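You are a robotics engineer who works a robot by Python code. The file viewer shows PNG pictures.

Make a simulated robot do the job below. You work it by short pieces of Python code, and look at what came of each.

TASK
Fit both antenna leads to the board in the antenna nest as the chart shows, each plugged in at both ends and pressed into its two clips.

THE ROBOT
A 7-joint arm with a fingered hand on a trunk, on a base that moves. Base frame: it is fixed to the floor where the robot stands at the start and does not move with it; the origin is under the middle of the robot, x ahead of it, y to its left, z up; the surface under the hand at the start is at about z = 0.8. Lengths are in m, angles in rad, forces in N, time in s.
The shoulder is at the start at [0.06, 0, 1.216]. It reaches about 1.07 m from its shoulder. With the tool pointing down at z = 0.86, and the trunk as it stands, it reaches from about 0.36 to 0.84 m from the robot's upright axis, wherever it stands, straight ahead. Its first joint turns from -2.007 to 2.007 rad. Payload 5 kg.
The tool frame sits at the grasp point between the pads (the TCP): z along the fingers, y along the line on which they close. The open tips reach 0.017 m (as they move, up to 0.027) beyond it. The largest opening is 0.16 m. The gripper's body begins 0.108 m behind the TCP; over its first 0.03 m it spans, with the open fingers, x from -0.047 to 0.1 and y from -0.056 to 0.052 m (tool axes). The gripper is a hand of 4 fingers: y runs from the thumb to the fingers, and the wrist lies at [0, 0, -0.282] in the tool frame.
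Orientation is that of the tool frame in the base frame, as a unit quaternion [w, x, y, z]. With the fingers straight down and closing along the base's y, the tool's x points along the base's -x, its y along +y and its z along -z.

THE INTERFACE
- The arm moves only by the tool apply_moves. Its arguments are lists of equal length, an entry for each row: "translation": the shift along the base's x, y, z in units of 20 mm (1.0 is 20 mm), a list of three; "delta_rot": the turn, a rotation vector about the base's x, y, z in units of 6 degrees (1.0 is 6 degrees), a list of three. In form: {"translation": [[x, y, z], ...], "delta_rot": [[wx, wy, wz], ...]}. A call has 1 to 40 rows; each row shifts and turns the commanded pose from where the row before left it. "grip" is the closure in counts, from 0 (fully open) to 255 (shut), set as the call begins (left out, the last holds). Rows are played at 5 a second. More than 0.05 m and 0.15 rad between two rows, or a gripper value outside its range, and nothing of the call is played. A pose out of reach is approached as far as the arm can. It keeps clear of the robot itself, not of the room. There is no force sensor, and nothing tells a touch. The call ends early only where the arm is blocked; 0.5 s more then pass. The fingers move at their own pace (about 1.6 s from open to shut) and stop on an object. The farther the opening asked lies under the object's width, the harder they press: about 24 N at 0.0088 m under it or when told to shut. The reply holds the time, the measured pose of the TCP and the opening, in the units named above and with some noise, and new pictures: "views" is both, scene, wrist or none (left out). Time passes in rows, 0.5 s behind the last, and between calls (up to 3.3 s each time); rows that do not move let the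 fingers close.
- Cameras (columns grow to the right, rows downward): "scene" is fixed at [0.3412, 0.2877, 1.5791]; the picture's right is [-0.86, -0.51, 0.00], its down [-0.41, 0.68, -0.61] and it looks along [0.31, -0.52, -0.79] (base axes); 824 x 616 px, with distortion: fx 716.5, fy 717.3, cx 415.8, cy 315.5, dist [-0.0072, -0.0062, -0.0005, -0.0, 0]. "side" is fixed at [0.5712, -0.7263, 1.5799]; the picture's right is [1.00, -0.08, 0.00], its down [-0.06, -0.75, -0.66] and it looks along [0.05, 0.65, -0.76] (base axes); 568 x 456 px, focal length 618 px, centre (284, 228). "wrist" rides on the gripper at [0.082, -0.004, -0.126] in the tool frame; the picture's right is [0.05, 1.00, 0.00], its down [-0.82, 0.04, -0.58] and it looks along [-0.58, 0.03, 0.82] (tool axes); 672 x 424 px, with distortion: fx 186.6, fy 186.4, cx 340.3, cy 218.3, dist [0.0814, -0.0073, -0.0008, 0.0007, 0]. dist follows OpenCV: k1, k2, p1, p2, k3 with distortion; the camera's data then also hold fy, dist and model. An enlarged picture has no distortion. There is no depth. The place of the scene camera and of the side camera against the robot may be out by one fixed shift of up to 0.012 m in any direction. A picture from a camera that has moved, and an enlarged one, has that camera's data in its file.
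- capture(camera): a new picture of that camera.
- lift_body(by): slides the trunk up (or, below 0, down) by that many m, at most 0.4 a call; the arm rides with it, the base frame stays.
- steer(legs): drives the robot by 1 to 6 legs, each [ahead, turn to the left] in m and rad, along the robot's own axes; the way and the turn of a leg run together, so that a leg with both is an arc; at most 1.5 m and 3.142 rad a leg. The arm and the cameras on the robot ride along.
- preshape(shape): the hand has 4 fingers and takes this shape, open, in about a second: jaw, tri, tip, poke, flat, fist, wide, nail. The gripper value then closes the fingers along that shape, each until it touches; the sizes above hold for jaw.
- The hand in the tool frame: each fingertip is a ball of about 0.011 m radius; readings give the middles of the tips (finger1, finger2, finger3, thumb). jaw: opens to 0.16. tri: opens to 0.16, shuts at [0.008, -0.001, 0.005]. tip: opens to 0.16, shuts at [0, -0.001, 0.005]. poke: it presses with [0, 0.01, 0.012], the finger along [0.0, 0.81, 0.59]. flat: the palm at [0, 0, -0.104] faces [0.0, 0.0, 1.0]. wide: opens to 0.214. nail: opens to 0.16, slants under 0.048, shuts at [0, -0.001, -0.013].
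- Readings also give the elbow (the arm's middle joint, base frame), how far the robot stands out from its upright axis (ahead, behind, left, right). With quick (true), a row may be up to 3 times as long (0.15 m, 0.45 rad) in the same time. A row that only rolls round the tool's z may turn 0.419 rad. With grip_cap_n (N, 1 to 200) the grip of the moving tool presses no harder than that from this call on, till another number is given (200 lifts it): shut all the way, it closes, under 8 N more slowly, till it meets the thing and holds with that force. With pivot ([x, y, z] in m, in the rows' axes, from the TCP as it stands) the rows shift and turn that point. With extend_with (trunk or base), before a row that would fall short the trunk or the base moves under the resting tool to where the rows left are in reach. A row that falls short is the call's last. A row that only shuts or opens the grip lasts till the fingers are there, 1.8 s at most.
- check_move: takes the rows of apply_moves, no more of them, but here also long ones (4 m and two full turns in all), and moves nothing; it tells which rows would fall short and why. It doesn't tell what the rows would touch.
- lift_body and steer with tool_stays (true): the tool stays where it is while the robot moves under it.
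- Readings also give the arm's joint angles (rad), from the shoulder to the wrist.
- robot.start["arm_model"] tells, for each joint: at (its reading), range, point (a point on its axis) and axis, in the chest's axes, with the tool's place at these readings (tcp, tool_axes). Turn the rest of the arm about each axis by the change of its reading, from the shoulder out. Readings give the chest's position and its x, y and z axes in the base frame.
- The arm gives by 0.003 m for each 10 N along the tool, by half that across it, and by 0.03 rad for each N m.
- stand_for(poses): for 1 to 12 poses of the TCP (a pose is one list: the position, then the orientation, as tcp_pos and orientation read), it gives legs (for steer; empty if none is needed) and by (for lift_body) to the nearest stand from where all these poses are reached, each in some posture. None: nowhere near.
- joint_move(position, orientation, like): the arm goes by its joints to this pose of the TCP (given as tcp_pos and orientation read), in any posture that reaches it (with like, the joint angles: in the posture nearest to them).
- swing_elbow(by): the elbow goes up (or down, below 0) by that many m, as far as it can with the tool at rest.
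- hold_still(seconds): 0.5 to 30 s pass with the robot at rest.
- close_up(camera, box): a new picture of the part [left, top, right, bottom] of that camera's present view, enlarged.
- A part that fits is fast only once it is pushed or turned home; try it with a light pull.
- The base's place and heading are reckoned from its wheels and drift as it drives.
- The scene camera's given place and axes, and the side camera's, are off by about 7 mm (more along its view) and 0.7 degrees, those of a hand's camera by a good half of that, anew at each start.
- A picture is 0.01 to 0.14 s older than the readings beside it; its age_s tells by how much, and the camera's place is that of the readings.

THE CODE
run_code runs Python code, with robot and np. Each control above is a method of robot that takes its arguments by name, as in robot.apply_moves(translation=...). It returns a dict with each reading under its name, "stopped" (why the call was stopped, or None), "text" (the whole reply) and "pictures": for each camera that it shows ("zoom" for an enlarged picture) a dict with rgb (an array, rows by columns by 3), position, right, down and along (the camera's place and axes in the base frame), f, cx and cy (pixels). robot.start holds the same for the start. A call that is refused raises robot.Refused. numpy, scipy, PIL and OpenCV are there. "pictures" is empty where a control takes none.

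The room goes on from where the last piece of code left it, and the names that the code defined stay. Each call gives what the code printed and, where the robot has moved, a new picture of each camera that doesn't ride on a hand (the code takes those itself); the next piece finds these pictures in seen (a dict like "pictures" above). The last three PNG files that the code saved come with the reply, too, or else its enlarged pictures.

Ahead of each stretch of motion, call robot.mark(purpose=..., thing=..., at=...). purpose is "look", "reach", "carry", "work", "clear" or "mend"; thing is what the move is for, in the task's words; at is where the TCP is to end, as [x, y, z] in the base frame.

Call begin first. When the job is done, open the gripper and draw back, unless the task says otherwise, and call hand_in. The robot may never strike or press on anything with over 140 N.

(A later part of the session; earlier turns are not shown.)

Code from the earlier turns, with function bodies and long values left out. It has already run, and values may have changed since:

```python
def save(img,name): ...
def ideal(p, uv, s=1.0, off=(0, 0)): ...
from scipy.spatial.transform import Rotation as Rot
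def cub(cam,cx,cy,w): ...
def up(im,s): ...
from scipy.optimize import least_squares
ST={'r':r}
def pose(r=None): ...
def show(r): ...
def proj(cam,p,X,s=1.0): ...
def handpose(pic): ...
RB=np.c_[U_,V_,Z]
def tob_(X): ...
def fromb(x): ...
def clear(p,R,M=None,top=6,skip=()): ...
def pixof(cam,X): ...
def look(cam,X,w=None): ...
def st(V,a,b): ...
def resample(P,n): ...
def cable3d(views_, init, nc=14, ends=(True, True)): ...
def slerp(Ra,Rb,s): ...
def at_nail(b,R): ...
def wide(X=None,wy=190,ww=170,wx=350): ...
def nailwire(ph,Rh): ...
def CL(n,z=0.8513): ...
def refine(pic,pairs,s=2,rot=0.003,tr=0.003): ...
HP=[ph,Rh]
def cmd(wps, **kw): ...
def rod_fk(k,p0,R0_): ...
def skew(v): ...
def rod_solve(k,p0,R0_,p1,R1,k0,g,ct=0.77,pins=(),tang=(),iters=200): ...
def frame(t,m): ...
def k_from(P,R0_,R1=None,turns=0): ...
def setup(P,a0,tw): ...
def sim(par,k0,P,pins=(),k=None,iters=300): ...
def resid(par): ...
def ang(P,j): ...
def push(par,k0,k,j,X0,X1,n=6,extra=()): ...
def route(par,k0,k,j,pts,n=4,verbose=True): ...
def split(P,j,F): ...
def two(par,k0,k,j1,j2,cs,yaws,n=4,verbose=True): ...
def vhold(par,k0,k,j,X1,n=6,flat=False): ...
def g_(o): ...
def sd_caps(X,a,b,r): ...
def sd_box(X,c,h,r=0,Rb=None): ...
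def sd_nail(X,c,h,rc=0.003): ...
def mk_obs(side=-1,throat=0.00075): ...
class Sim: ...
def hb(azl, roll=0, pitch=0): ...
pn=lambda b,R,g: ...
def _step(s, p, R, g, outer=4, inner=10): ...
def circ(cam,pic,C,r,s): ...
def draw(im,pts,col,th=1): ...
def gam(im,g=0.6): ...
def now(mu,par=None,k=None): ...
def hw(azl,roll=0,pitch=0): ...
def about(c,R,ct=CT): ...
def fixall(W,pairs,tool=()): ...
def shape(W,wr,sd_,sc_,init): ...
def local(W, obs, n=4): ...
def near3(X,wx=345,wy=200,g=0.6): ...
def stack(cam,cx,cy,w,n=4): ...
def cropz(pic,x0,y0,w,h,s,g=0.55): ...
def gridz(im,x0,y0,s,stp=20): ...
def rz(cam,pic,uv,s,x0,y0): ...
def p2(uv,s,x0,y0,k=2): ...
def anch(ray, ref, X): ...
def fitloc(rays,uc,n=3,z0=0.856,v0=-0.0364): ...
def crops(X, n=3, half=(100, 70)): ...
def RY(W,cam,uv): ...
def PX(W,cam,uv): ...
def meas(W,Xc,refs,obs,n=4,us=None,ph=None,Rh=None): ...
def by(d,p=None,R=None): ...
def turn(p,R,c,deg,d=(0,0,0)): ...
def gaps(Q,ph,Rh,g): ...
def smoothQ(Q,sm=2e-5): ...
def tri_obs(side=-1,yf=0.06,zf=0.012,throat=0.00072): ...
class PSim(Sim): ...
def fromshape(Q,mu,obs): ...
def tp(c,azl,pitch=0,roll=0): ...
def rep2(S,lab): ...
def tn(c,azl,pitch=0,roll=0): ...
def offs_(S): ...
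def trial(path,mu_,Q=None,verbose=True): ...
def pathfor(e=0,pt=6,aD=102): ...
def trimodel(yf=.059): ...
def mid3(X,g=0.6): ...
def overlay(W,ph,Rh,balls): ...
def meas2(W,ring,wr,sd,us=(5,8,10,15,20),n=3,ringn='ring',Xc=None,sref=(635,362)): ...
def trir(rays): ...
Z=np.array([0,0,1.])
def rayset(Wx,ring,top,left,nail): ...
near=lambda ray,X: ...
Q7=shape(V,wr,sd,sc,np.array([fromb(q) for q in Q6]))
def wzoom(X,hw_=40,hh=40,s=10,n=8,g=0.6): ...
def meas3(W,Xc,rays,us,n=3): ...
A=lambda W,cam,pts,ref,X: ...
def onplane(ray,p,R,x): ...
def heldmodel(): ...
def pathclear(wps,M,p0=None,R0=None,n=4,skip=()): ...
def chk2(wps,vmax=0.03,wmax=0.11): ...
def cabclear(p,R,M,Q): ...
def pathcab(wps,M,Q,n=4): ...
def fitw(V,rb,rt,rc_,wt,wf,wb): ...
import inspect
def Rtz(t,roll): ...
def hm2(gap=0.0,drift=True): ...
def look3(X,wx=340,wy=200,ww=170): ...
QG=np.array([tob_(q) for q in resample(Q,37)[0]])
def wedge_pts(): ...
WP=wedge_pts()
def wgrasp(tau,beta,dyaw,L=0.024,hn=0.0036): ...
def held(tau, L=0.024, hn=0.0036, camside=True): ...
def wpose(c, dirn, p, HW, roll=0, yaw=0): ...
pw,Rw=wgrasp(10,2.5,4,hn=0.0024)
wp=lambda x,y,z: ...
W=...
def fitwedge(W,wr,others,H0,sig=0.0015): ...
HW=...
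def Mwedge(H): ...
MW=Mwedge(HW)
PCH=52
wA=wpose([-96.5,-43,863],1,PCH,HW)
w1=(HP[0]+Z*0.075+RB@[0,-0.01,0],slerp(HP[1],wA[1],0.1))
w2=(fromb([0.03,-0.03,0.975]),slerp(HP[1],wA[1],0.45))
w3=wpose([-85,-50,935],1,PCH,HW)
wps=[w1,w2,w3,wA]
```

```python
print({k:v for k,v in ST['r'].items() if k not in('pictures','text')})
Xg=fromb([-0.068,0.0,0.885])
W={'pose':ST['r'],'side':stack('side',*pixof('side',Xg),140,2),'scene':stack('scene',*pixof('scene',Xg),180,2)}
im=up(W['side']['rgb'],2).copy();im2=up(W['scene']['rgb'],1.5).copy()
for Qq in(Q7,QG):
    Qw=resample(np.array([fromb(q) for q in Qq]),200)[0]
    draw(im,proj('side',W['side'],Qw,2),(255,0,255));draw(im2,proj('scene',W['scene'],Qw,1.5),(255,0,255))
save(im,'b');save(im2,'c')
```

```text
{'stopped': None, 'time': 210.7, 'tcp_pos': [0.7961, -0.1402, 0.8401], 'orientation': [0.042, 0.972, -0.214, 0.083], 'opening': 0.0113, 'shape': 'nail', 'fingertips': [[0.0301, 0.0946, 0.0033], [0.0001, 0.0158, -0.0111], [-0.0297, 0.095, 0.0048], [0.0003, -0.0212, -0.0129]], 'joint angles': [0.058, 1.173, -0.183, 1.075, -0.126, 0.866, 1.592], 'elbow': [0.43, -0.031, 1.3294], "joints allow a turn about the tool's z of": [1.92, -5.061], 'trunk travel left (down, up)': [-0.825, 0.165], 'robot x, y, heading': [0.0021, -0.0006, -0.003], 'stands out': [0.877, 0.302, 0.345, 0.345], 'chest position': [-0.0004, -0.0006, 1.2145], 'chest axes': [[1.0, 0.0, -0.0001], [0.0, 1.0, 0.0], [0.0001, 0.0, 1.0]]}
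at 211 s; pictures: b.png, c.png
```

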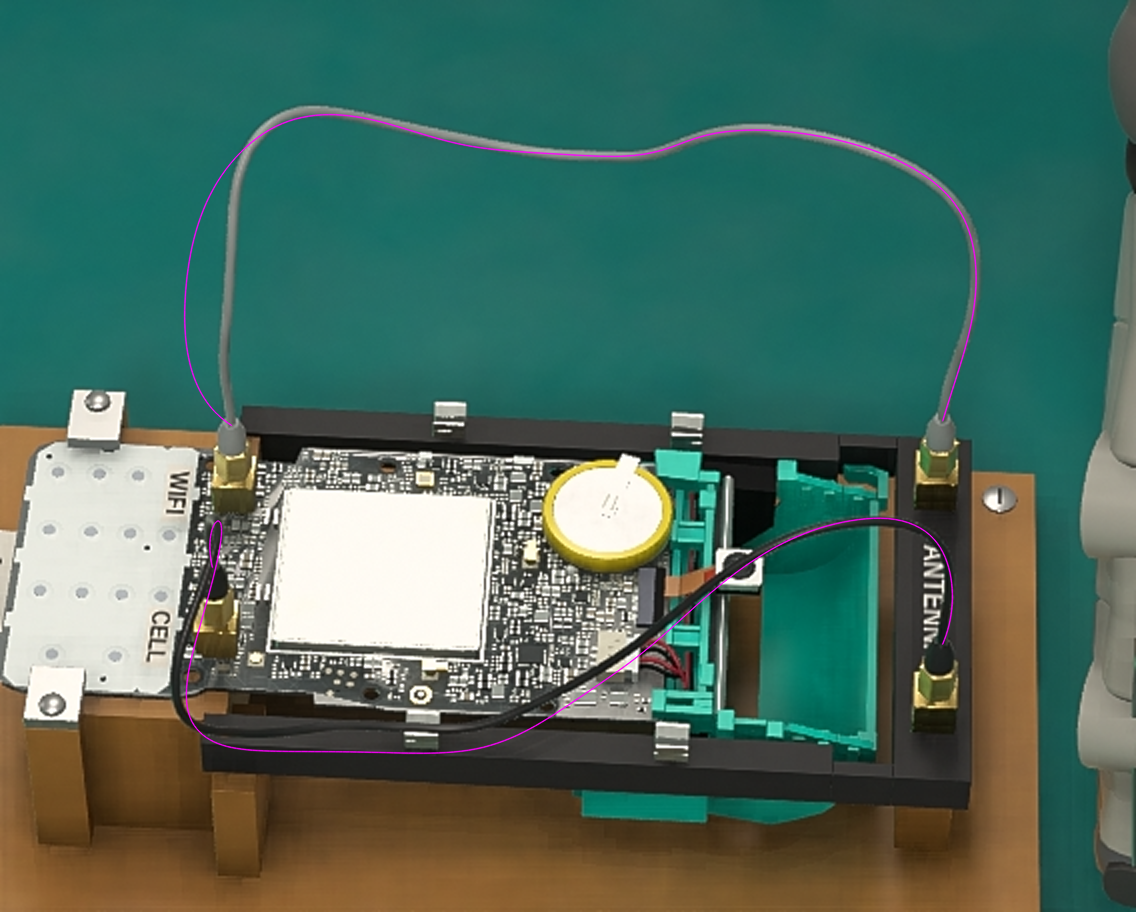

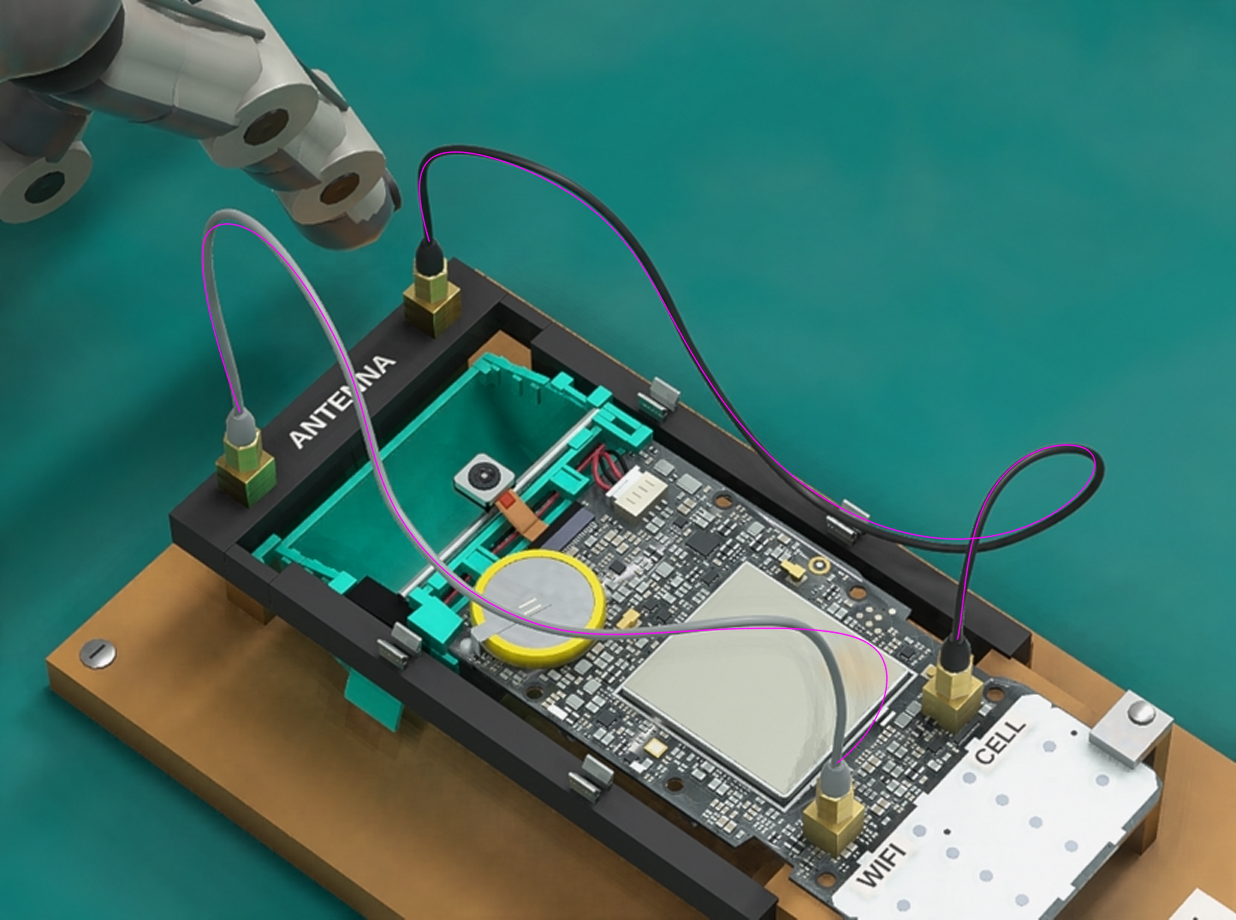

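```python
sdG=[(231,424),(226,370),(228,300),(233,220),(243,160),(270,124),(315,110),(380,121),(450,138),(530,151),(600,156),(650,154),(700,137),(750,129),(820,135),(890,155),(945,190),(972,240),(974,300),(960,360),(942,418)]
scG=[(836,762),(841,715),(834,670),(815,634),(780,621),(730,622),(670,629),(600,633),(540,624),(485,601),(435,558),(395,510),(372,450),(355,385),(325,318),(290,262),(255,226),(228,213),(210,228),(209,275),(222,340),(238,408)]
Q,L=cable3d([('side',W['side'],2,np.array(sdG,float)),('scene',W['scene'],1.5,np.array(scG,float))],[fromb(q) for q in QG[::2]],nc=17)
QG=np.array([tob_(q) for q in resample(Q,37)[0]]);print((QG*1000).round(0)[::2])
sdB1=[(216,568),(219,535)];sdB2=[(213,545),(196,595),(181,650),(178,695),(195,724),(240,733),(320,729),(400,729),(450,728),(500,721),(550,700),(600,670),(650,636),(700,595),(750,557),(800,531),(850,521),(900,523),(935,541),(950,585),(941,642)]
scB=[(958,636),(965,580),(978,520),(1002,475),(1040,452),(1075,448),(1099,464),(1092,490),(1050,522),(1000,543),(950,548),(900,541),(850,522),(800,490),(750,438),(710,380),(675,312),(640,250),(595,203),(540,170),(480,151),(445,151),(425,172),(424,205),(429,240)]
Q,L=cable3d([('side',W['side'],2,np.array(sdB2,float)),('scene',W['scene'],1.5,np.array(scB,float))],[fromb(q) for q in Q7[::2]],nc=19)
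QB=np.array([tob_(q) for q in resample(Q,37)[0]]);print((QB*1000).round(1))
for pch in(52,56,60,64,68):
  for c in([-96.7,-43,848],[-96.7,-43,858]):
    w=wpose(c,1,pch,HW);print(pch,c,clear(*w,MW,2),cabclear(*w,MW,QG),cabclear(*w,MW,QB[:13]),cabclear(*w,MW,QB[20:]))
```

```text
cable length 0.2715 rms 0.55
[[-131.   17.  869.]
 [-131.   17.  884.]
 [-131.   19.  899.]
 [-130.   23.  913.]
 [-128.   32.  925.]
 [-118.   43.  926.]
 [-106.   49.  920.]
 [ -93.   51.  913.]
 [ -78.   51.  910.]
 [ -63.   49.  912.]
 [ -52.   45.  920.]
 [ -42.   39.  930.]
 [ -29.   34.  936.]
 [ -15.   30.  936.]
 [  -3.   28.  928.]
 [   3.   27.  914.]
 [   3.   26.  899.]
 [   2.   26.  884.]
 [   0.   26.  869.]]
cable length 0.2702 rms 0.51
[[-131.3  -16.6  869.2]
 [-130.8  -18.1  876.6]
 [-129.6  -20.3  883.6]
 [-128.3  -23.6  890.2]
 [-127.5  -28.7  895.6]
 [-128.2  -35.7  897.8]
 [-129.9  -42.8  896.5]
 [-131.8  -48.8  892.4]
 [-133.   -52.8  886.2]
 [-133.1  -54.2  878.9]
 [-131.2  -53.3  871.8]
 [-127.7  -50.6  865.8]
 [-123.2  -47.1  860.8]
 [-117.9  -43.5  856.9]
 [-111.8  -40.5  854. ]
 [-104.9  -38.3  851.9]
 [ -97.7  -36.9  850.4]
 [ -90.3  -36.1  849.8]
 [ -82.9  -35.6  850.8]
 [ -75.9  -35.2  853.7]
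 [ -69.8  -34.9  858. ]
 [ -64.5  -34.7  863.2]
 [ -59.7  -34.8  869. ]
 [ -55.1  -35.2  874.9]
 [ -50.8  -35.6  881. ]
 [ -46.6  -35.7  887.2]
 [ -42.1  -35.1  893.2]
 [ -37.   -33.7  898.5]
 [ -31.   -31.7  902.6]
 [ -24.2  -29.6  904.8]
 [ -17.   -27.6  904.8]
 [ -10.   -26.   902.6]
 [  -4.2  -25.   898.1]
 [  -0.9  -25.   891.4]
 [   0.5  -25.6  884.1]
 [   0.6  -26.1  876.6]
 [   0.1  -26.1  869.1]]
52 [-96.7, -43, 848] [(0.7, 'wedge', 'board'), (14.5, 'ttip', 'plug_cell')] (14.8, 'tdip') (0.3, 'wedge') (13.1, 'palm')
52 [-96.7, -43, 858] [(6.7, 'wedge', 'clipB2'), (19.4, 'ttip', 'plug_cell')] (12.7, 'tdip') (0.5, 'wedge') (20.8, 'palm')
56 [-96.7, -43, 848] [(0.7, 'wedge', 'board'), (15.5, 'tdip', 'can')] (14.3, 'tdip') (1.8, 'wedge') (11.5, 'palm')
56 [-96.7, -43, 858] [(6.7, 'wedge', 'clipB2'), (21.2, 'ttip', 'plug_cell')] (13.4, 'tdip') (3.8, 'wedge') (17.4, 'palm')
60 [-96.7, -43, 848] [(0.7, 'wedge', 'clipB2'), (15.3, 'tdip', 'can')] (14.1, 'tdip') (2.4, 'wedge') (11.1, 'palm')
60 [-96.7, -43, 858] [(6.7, 'wedge', 'clipB2'), (23.0, 'ttip', 'plug_cell')] (13.0, 'tdip') (7.3, 'wedge') (15.1, 'palm')
64 [-96.7, -43, 848] [(0.6, 'wedge', 'clipB2'), (15.0, 'tdip', 'can')] (14.1, 'tdip') (6.3, 'wedge') (10.5, 'palm')
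64 [-96.7, -43, 858] [(6.7, 'wedge', 'clipB2'), (24.9, 'ttip', 'plug_cell')] (11.8, 'tdip') (10.7, 'wedge') (13.9, 'palm')
68 [-96.7, -43, 848] [(0.6, 'wedge', 'clipB2'), (14.7, 'tdip', 'can')] (14.0, 'tdip') (10.3, 'wedge') (9.9, 'palm')
68 [-96.7, -43, 858] [(6.7, 'wedge', 'clipB2'), (22.0, 'cam', 'plug_antB')] (11.5, 'tdip') (14.0, 'wedge') (13.6, 'palm')
at 211 s; pictures: none, as the robot has not moved
```

```python
PCH=63
wA=wpose([-96.7,-42.5,861],1,PCH,HW)
print(robot.stand_for(poses=[list(map(float,np.r_[w[0],np.roll(Rot.from_matrix(w[1]).as_quat(),1)])) for w in (wA,wpose([-42,-44,848],1,55,HW),wpose([-88,44,848],-1,60,HW),(pw,Rw))]))
w1=(HP[0]+Z*0.075+RB@[0,-0.01,0],slerp(HP[1],wA[1],0.08))
w2=(fromb([0.025,-0.03,0.975]),slerp(HP[1],wA[1],0.3))
w3=(fromb([-0.09,-0.05,0.965]),slerp(HP[1],wA[1],0.7))
wps=[w1,w2,w3]
pathclear(wps,MW,skip=('orange',));pathcab(wps,MW,QG);pathcab(wps,MW,QB);chk2(wps)
w4=wpose([-92,-44,905],1,PCH,HW)
pathcab([w3,w4,wA],MW,QG);pathcab([w3,w4,wA],MW,QB)
```

```text
{'stopped': None, 'text': 'legs: [[0.0, -0.983], [0.2704, 0.0], [0.0, 0.983]]\nby: 0.0', 'legs': [[0.0, -0.983], [0.2704, 0.0], [0.0, 0.983]], 'by': 0.0, 'pictures': {}}
0 [(23.8, 'park3d', 'plug_antB'), (30.4, 'park3d', 'plug_antB'), (40.6, 'park3d', 'plug_antB'), (54.4, 'park3d', 'plug_antB')]
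1 [(67.6, 'park3d', 'plug_antB'), (86.9, 'park3d', 'plug_antB'), (98.6, 'wedge', 'plug_antB'), (106.9, 'wedge', 'plug_antB')]
2 [(93.3, 'wedge', 'plug_antB'), (87.0, 'wedge', 'plug_antB'), (90.1, 'wedge', 'plug_antB'), (96.8, 'wedge', 'clipB2')]
0 [(36.6, 'park3d'), (46.0, 'park3d'), (56.3, 'park3d'), (59.7, 'wedge')]
1 [(48.6, 'wedge'), (43.7, 'wedge'), (48.6, 'wedge'), (59.9, 'tdip')]
2 [(49.9, 'tdip'), (43.4, 'tdip'), (45.3, 'tdip'), (55.4, 'tdip')]
0 [(25.5, 'park3d'), (29.3, 'park3d'), (35.5, 'park3d'), (45.6, 'park3d')]
1 [(52.4, 'park3d'), (66.1, 'park3d'), (70.3, 'wedge'), (79.4, 'wedge')]
2 [(65.6, 'wedge'), (51.5, 'wedge'), (49.0, 'wedge'), (59.2, 'wedge')]
13 rows every row is in reach
fingertips at the last pose, as now bent (base frame): [[0.601, -0.301, 0.949], [0.603, -0.219, 0.974], [0.553, -0.288, 0.981], [0.612, -0.183, 0.974]]
0 [(17.3, 'wedge'), (0.6, 'ttip'), (8.5, 'tdip'), (55.4, 'tdip')]
1 [(45.4, 'tdip'), (36.0, 'tdip'), (27.2, 'tdip'), (18.8, 'tdip')]
2 [(10.9, 'tdip'), (6.4, 'tdip'), (9.4, 'tdip'), (11.4, 'tdip')]
0 [(14.7, 'park3d'), (7.6, 'ftip'), (15.3, 'wedge'), (59.2, 'wedge')]
1 [(54.2, 'wedge'), (50.6, 'wedge'), (44.3, 'wedge'), (35.3, 'wedge')]
2 [(29.3, 'wedge'), (23.3, 'wedge'), (17.3, 'wedge'), (10.6, 'wedge')]
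at 211 s; pictures: scene, side
```

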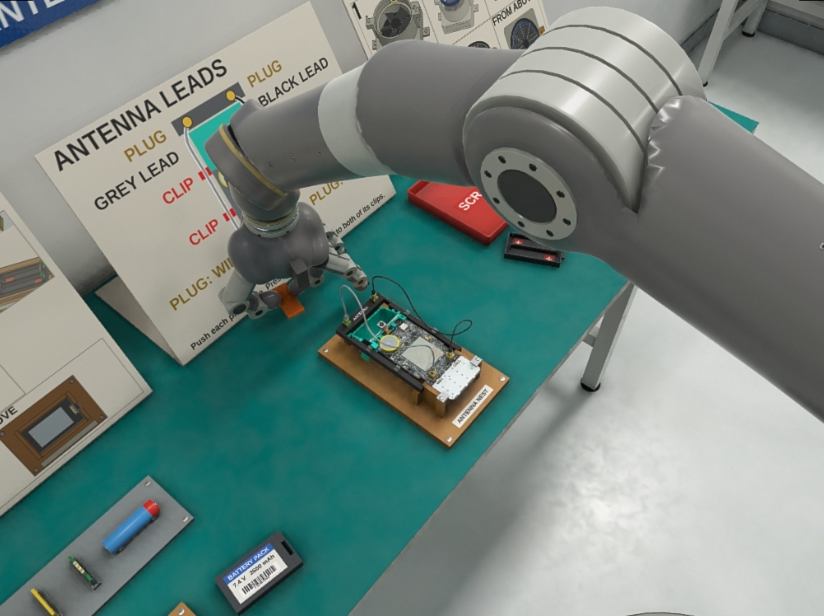

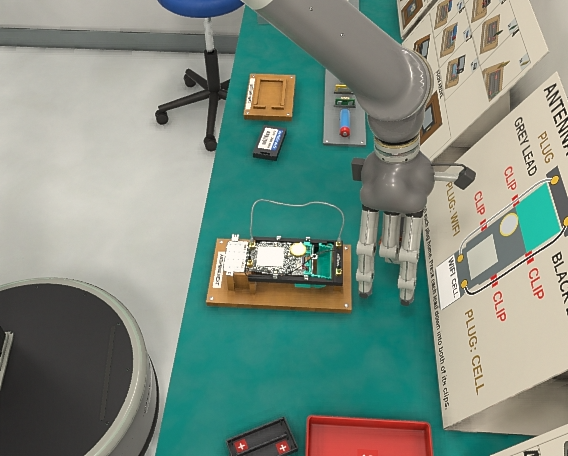

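```python
AM=robot.start['arm_model']
def fk(q,chest):
    p=np.array(AM['tcp']);R=np.array(AM['tool_axes']).T;el=np.array(AM['point'][3])
    for i in range(6,-1,-1):
        Ri=Rot.from_rotvec(np.array(AM['axis'][i])*(q[i]-AM['at'][i])).as_matrix();c=np.array(AM['point'][i])
        p=c+Ri@(p-c);R=Ri@R
        if i<3: el=c+Ri@(el-c)
    return p+chest,R,el+chest
rr=ST['r'];print(fk(rr['joint angles'],np.array(rr['chest position'])),pose())
lo,hi=np.array(AM['range']).T
def ik(p,R,q0,chest):
    def f(q):
        a,b,_=fk(q,chest);return np.r_[(a-p)/0.001,Rot.from_matrix(b@R.T).as_rotvec()/0.005,(q-q0)*0.3]
    s=least_squares(f,np.clip(q0,lo+1e-3,hi-1e-3),bounds=(lo,hi));return s.x,np.abs(s.fun[:6]).max()
q0=np.array(rr['joint angles'])
for dx in(0.06,0.09,0.12):
    ch=np.array([dx,0,1.2145]);q=q0
    for nm,w in(('B2',wA),('B1+',wpose([-42,-44,848],1,55,HW)),('B1-63',wpose([-51,-44,848],1,63,HW))):
        q,e=ik(*w,q,ch);print(dx,nm,q.round(2),round(e,1),'d %.3f'%np.linalg.norm(w[0]-0.282*w[1][:,2]-ch-[0.06,0,0]))
    for sg in(1,-1):
        qq=q.copy();Rb=wpose([-51,-44,848],1,55,HW)[1];wG=wpose([-88,44,848],-1,58,HW);ee=0
        for s in np.linspace(0,1,13)[1:]:
            w=wpose([-70,-44+88*s,960-112*(s==1)],1,35+23*(s==1),HW,yaw=sg*180*s);qq,e=ik(*w,qq,ch);ee=max(ee,e)
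        print(dx,'G2',sg,qq.round(2),round(ee,1),round(e,1),fk(qq,ch)[2].round(2))
```

```text
(array([ 0.7957, -0.1408,  0.8412]), array([[ 0.8944, -0.4236,  0.1434],
       [-0.4096, -0.9047, -0.1175],
       [ 0.1795,  0.0463, -0.9827]]), array([ 0.4302, -0.0292,  1.3285])) (array([ 0.7961, -0.1402,  0.8401]), array([[ 0.8945, -0.4233,  0.1435],
       [-0.4094, -0.9048, -0.1173],
       [ 0.1795,  0.0462, -0.9827]]))
0.06 B2 [ 0.22  1.36 -0.23  0.87 -0.81  2.31  0.47] 0.0 d 0.741
0.06 B1+ [ 0.25  1.44 -0.21  0.67 -0.78  2.3   0.5 ] 0.0 d 0.763
0.06 B1-63 [ 0.28  1.61 -0.17  0.37 -1.29  2.86  0.05] 3.4 d 0.788
0.06 G2 1 [ 0.1   0.82 -0.15  2.38  0.14 -1.06 -1.16] 0.0 0.0 [ 0.43 -0.04  1.45]
0.06 G2 -1 [-0.61  1.15 -0.83  2.38  2.49  1.25  2.13] 0.0 0.0 [0.43 0.19 1.35]
0.09 B2 [ 0.23  1.28 -0.21  1.06 -0.73  2.14  0.58] 0.0 d 0.713
0.09 B1+ [ 0.24  1.32 -0.19  0.91 -0.68  2.09  0.62] 0.0 d 0.735
0.09 B1-63 [ 0.24  1.46 -0.24  0.7  -0.89  2.45  0.37] 0.0 d 0.760
0.09 G2 1 [ 0.01  0.84 -0.25  2.45  0.14 -1.16 -1.05] 0.0 0.0 [ 0.46 -0.01  1.45]
0.09 G2 -1 [-0.63  1.17 -0.83  2.45  2.48  1.34  2.09] 0.0 0.0 [0.46 0.19 1.34]
0.12 B2 [ 0.23  1.21 -0.2   1.22 -0.68  2.01  0.65] 0.0 d 0.686
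0.12 B1+ [ 0.25  1.24 -0.18  1.09 -0.62  1.94  0.7 ] 0.0 d 0.707
0.12 B1-63 [ 0.24  1.35 -0.21  0.93 -0.78  2.22  0.53] 0.0 d 0.732
0.12 G2 1 [-0.07  0.87 -0.34  2.52  0.15 -1.28 -0.94] 0.0 0.0 [0.5  0.01 1.44]
0.12 G2 -1 [-0.52  1.09 -0.73  2.52  2.49  1.4   1.9 ] 0.0 0.0 [0.5  0.15 1.37]
at 211 s; pictures: none, as the robot has not moved
```

```python
robot.mark(purpose='carry',thing='wedge to the black lead\'s clip nearer CELL',at=wA[0].round(4).tolist())
r=cmd(wps,vmax=0.025,wmax=0.09)
p_b,R_b=pose()
r=robot.steer(legs=[[0.085,0.0]],tool_stays=True);ST['r']=r;show(r);print(r['robot x, y, heading'],r['stands out'])
print('shift',(pose()[0]-p_b)*1000,np.degrees(Rot.from_matrix(pose()[1]@R_b.T).as_rotvec()))
chk2([w4,wA])
```

```text
t 214.1 stopped None tcp [0.5992, -0.2025, 0.964] q [-0.014, 0.949, -0.111, -0.294] open 0.0112 
 tips [[0.0301, 0.0946, 0.0033], [0.0001, 0.0158, -0.0111], [-0.0297, 0.095, 0.0048], [0.0003, -0.0212, -0.0129]] 
 joints [0.22, 1.138, -0.215, 0.932, -0.614, 2.058, 0.724] chest [0.0005, 0.0003, 1.2169]
t 216.3 stopped None tcp [0.5964, -0.2042, 0.963] q [-0.014, 0.949, -0.111, -0.294] open 0.011 
 tips [[0.0301, 0.0946, 0.0033], [0.0001, 0.0158, -0.0111], [-0.0297, 0.095, 0.0048], [0.0003, -0.0212, -0.0129]] 
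 joints [0.211, 0.92, -0.229, 1.381, -0.487, 1.731, 0.846] chest [0.0822, -0.0003, 1.2169]
[0.0847, -0.0007, -0.001] [0.738, 0.302, 0.345, 0.345]
shift [-2.8 -1.7 -1. ] [0. 0. 0.]
7 rows every row is in reach
fingertips at the last pose, as now bent (base frame): [[0.581, -0.291, 0.855], [0.586, -0.212, 0.889], [0.545, -0.286, 0.902], [0.593, -0.175, 0.89]]
at 216 s; pictures: scene, side
```

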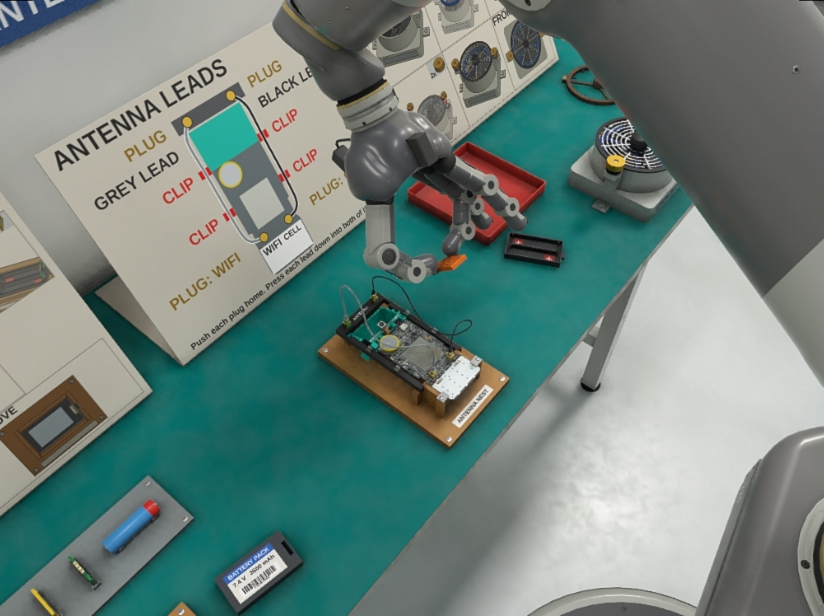

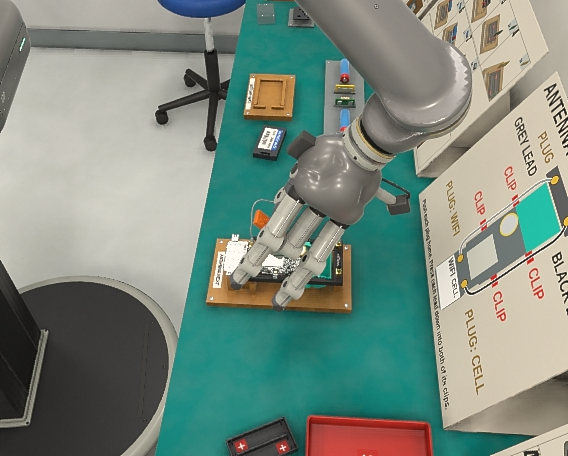

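```python
Xe=HP[0]+HP[1]@HW[0]
W={'pose':ST['r'],'tips':cub('wrist',336,130,260),'side':look('side',Xe,90),'scene':look('scene',Xe,130)}
save(gam(up(W['tips']['rgb'],2),.8),'a');save(gam(up(W['side']['rgb'],2),.8),'b');save(gam(up(W['scene']['rgb'],1.5),.8),'c')
```

```text
at 216 s; pictures: a.png, b.png, c.png
```

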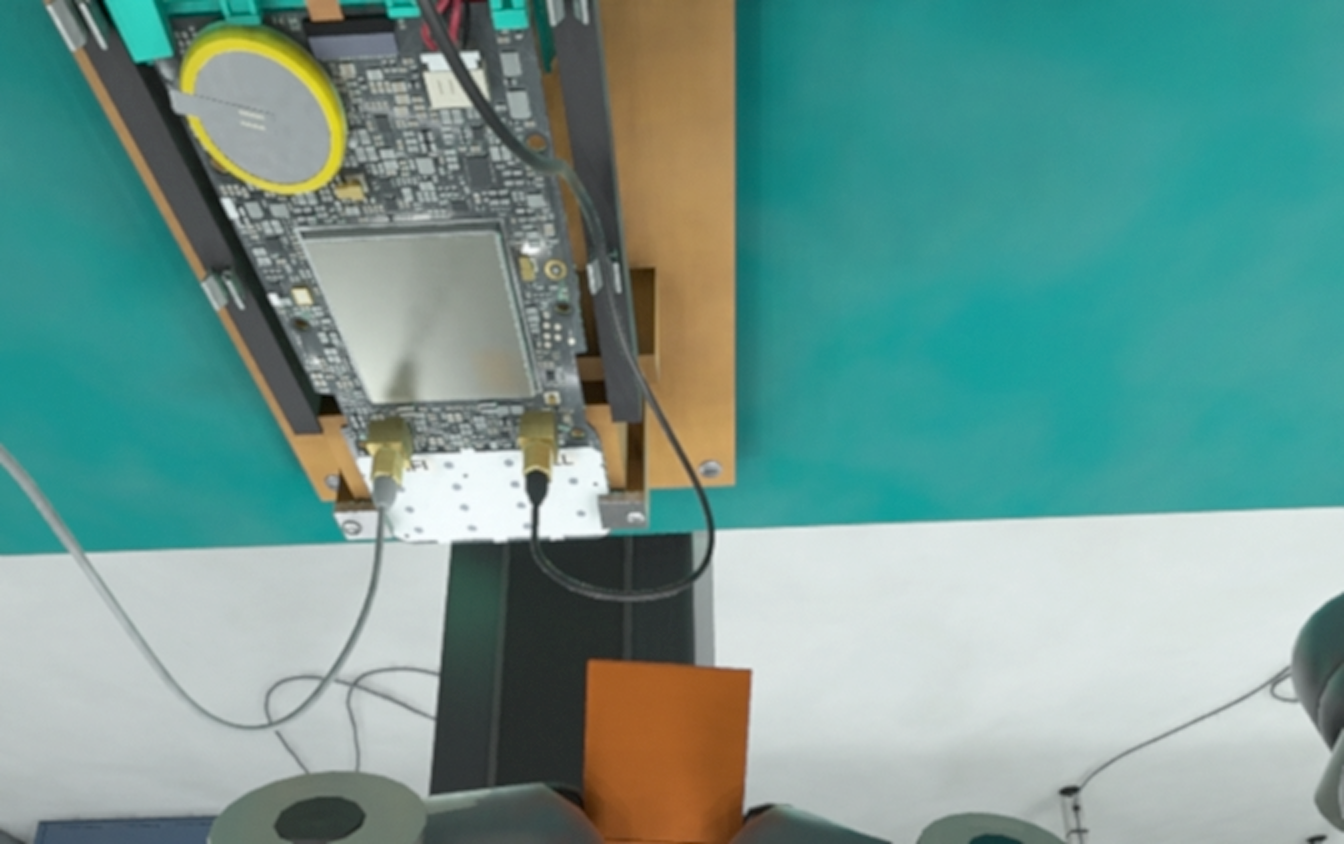

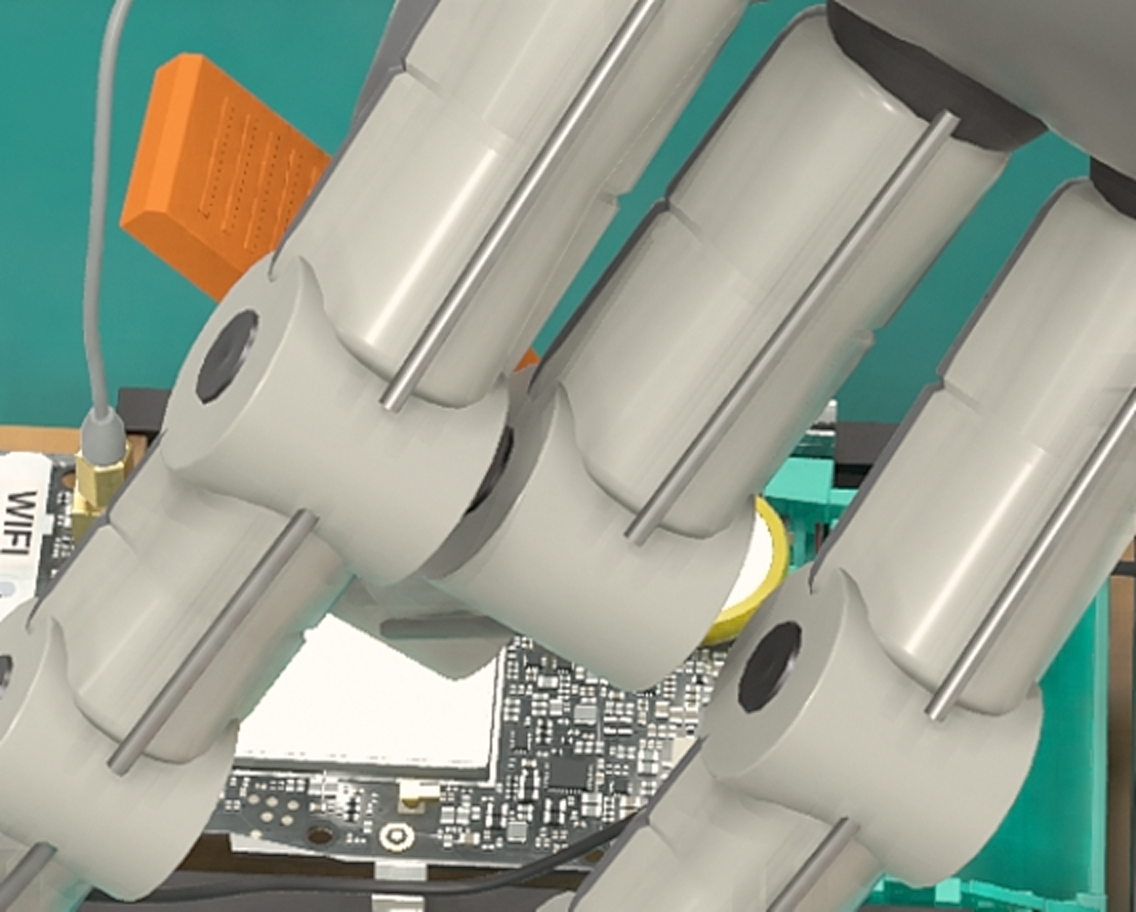

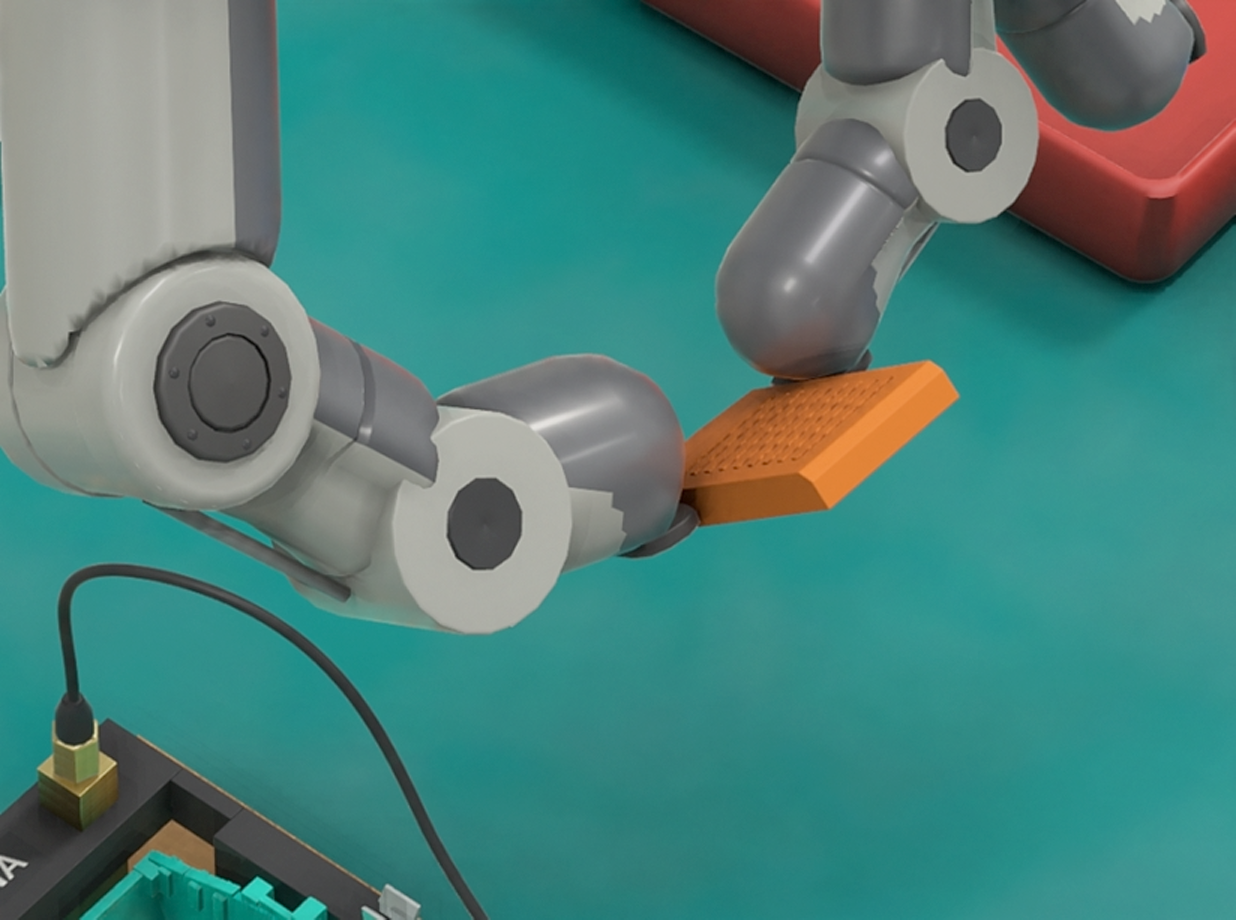

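```python
wt=lambda q:HW[0]+HW[1]@np.array(q)/1000
Xm=st(W,(120,224),(959,397));print('thickM bottom true - HP',RB.T@(Xm-(HP[0]+HP[1]@wt((-57,-11.3,0))))*1000)
ph,Rh=fixall(W,[(CL('clipB2'),(604,276)),(CL('clipG2'),(221,291)),(fromb([-0.1313,-0.0166,0.8692]),(536,504))],
  tool=[('side',wt((-57,-11.3,0)),(120,224)),('scene',wt((-57,-11.3,0)),(959,397)),('scene',wt((-57,11.3,0)),(830,509))])
print(np.degrees(Rot.from_matrix(Rh@HP[1].T).as_rotvec()))
```

```text
thickM bottom true - HP [-4.0425  1.1122 -0.9902]
hand fix mm [-0.91  4.6   1.  ] [-0.3  0.2 -0.4  1.2 -0.3 -1.9 -0.3  0.2 -0.9  0.7 -1.1  0.3]
hand - HP (board mm) [-3.9   1.52 -1.23]
[ 0.1307 -0.3563  0.02  ]
at 216 s; pictures: none, as the robot has not moved
```

```python
HP[0]=HP[0]+RB@np.array([-3.9,1.4,-1.1])/1000
wA=wpose([-96.7,-42.5,858],1,PCH,HW)
r=cmd([w4,wA],vmax=0.016,wmax=0.07)
XB2=CL('clipB2')
W=crops(XB2+Z*0.002)
```

```text
t 218.7 stopped None tcp [0.5832, -0.1974, 0.8813] q [-0.036, 0.892, -0.061, -0.446] open 0.0104 
 tips [[0.0306, 0.0946, 0.0038], [0.0005, 0.0164, -0.0091], [-0.0297, 0.095, 0.0048], [0.0003, -0.0212, -0.0129]] 
 joints [0.223, 1.309, -0.22, 1.007, -0.738, 2.176, 0.55] chest [0.0822, -0.0004, 1.2169]
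at 219 s; pictures: scene, side, a.png, b.png, c.png
```

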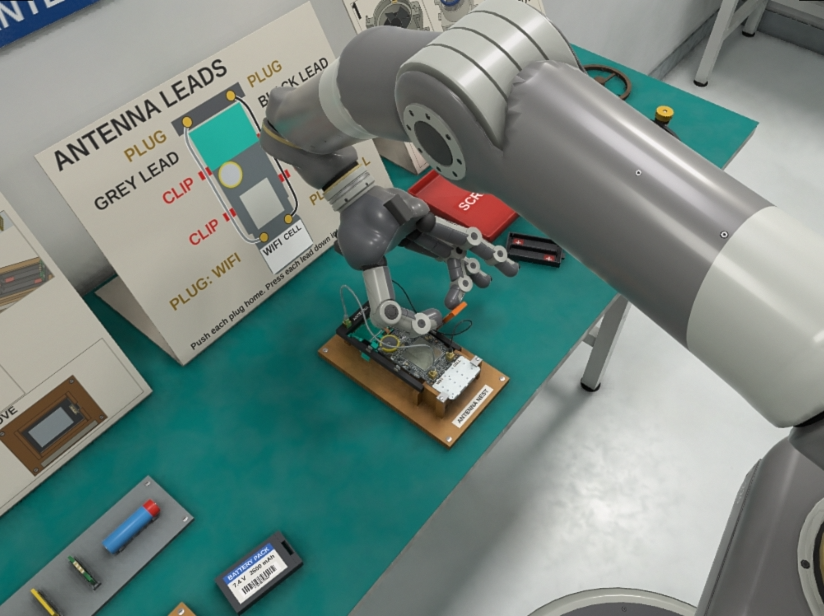

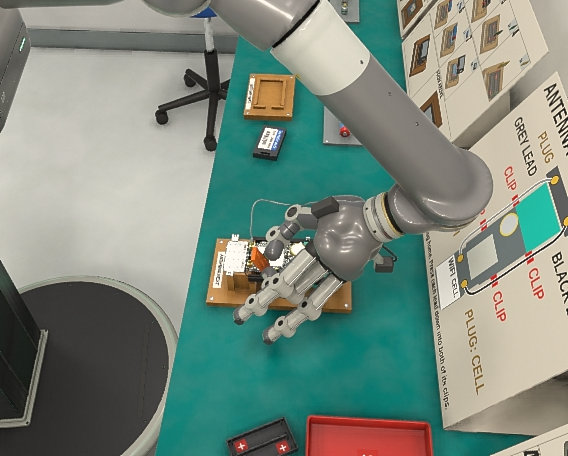

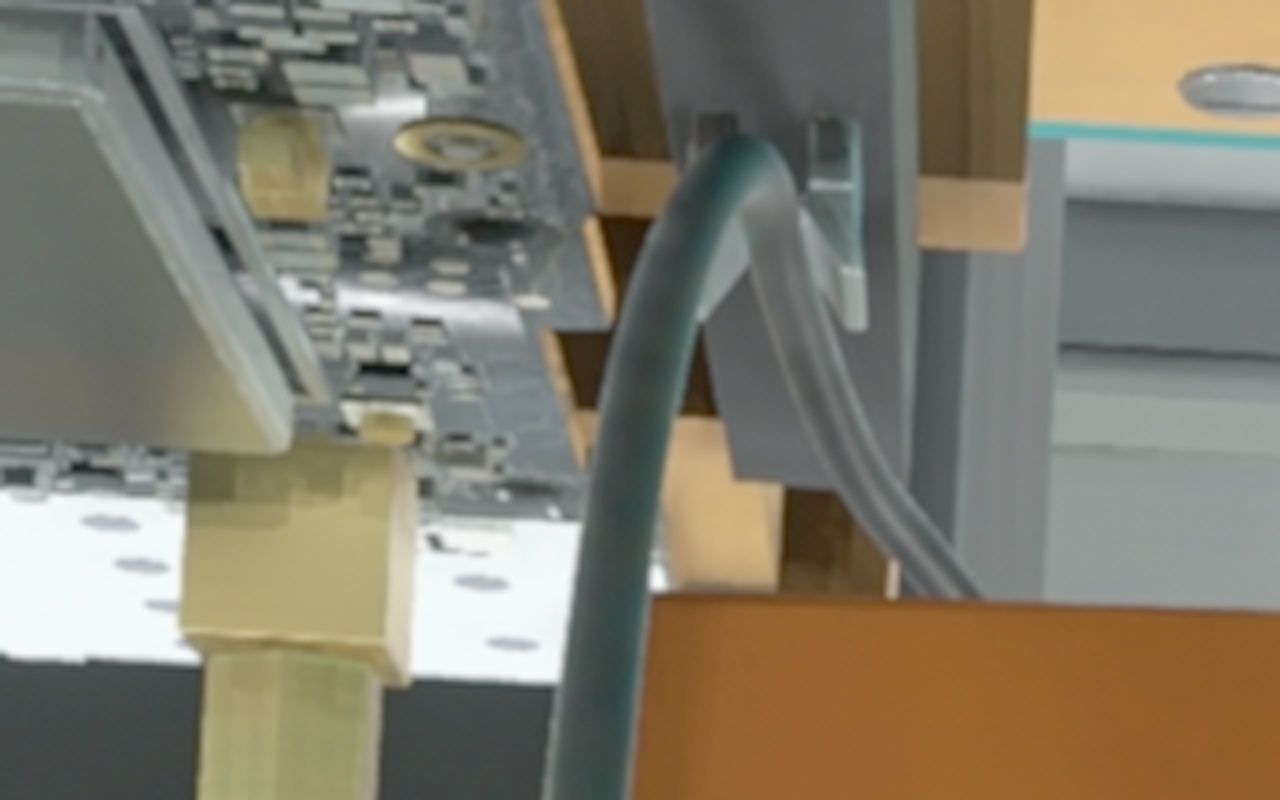

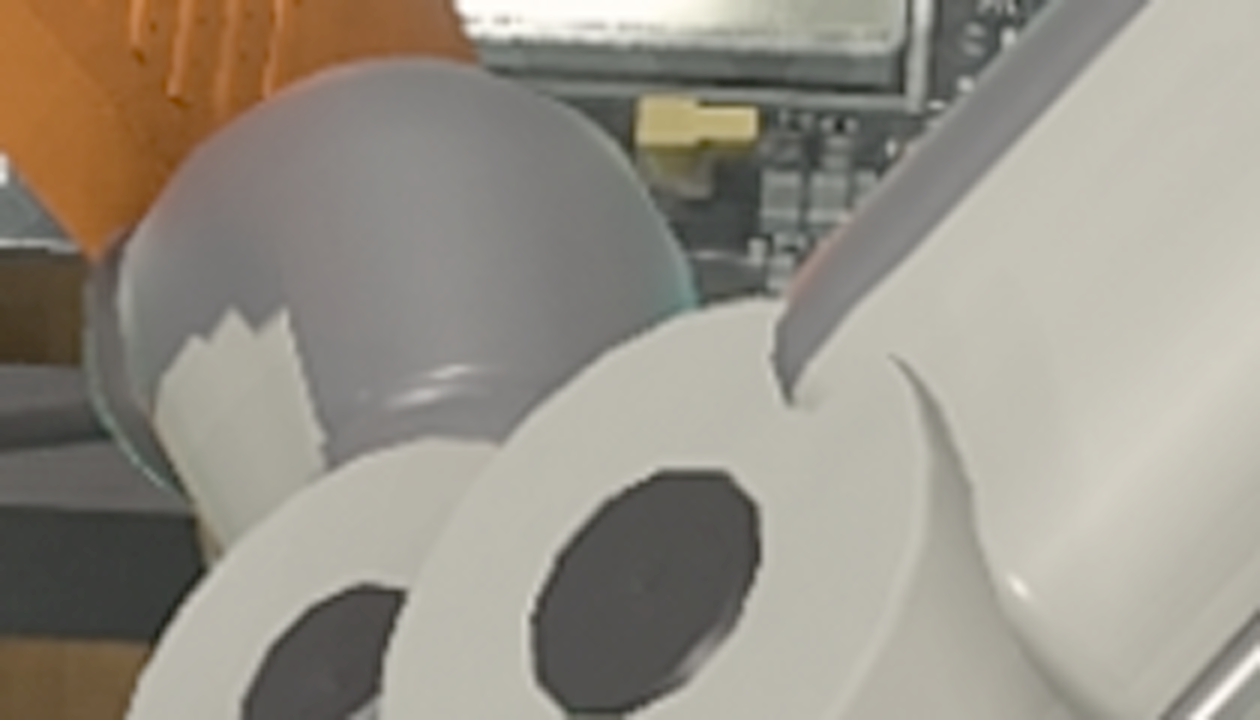

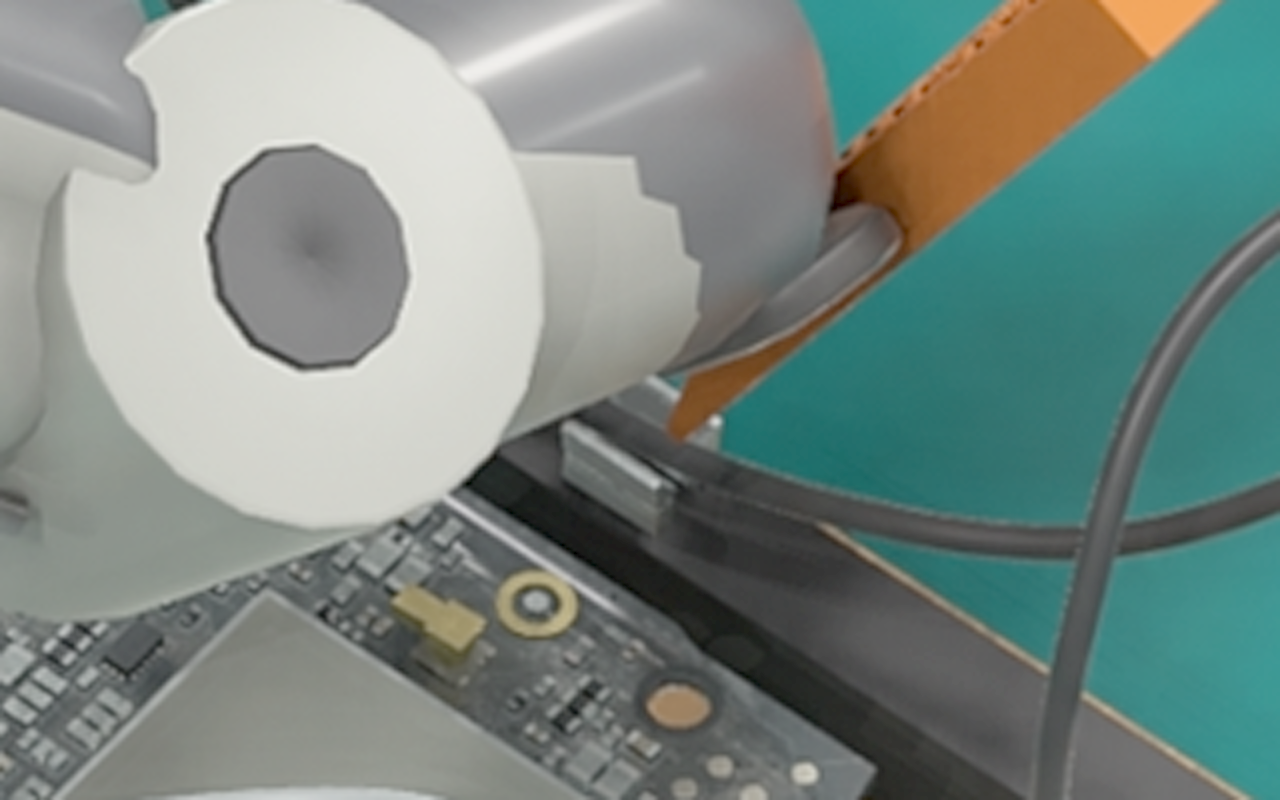

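```python
def overlayW(pic,H,s=2):
    ph,Rh=handpose(pic);im=gam(up(pic['rgb'],s),.8).copy()
    for l in WP: draw(im,proj('wrist',pic,ph+(H[0]+l@H[1].T)@Rh.T,s),(0,0,255))
    return im
Pw=stack('wrist',336,205,135,2)
save(overlayW(Pw,HW),'a')
Ps=look('scene',HP[0],130);save(up(Ps['rgb'],1.5),'c')
Pd=look('side',HP[0],90);save(up(Pd['rgb'],2),'b')
```

```text
at 219 s; pictures: a.png, c.png, b.png
```

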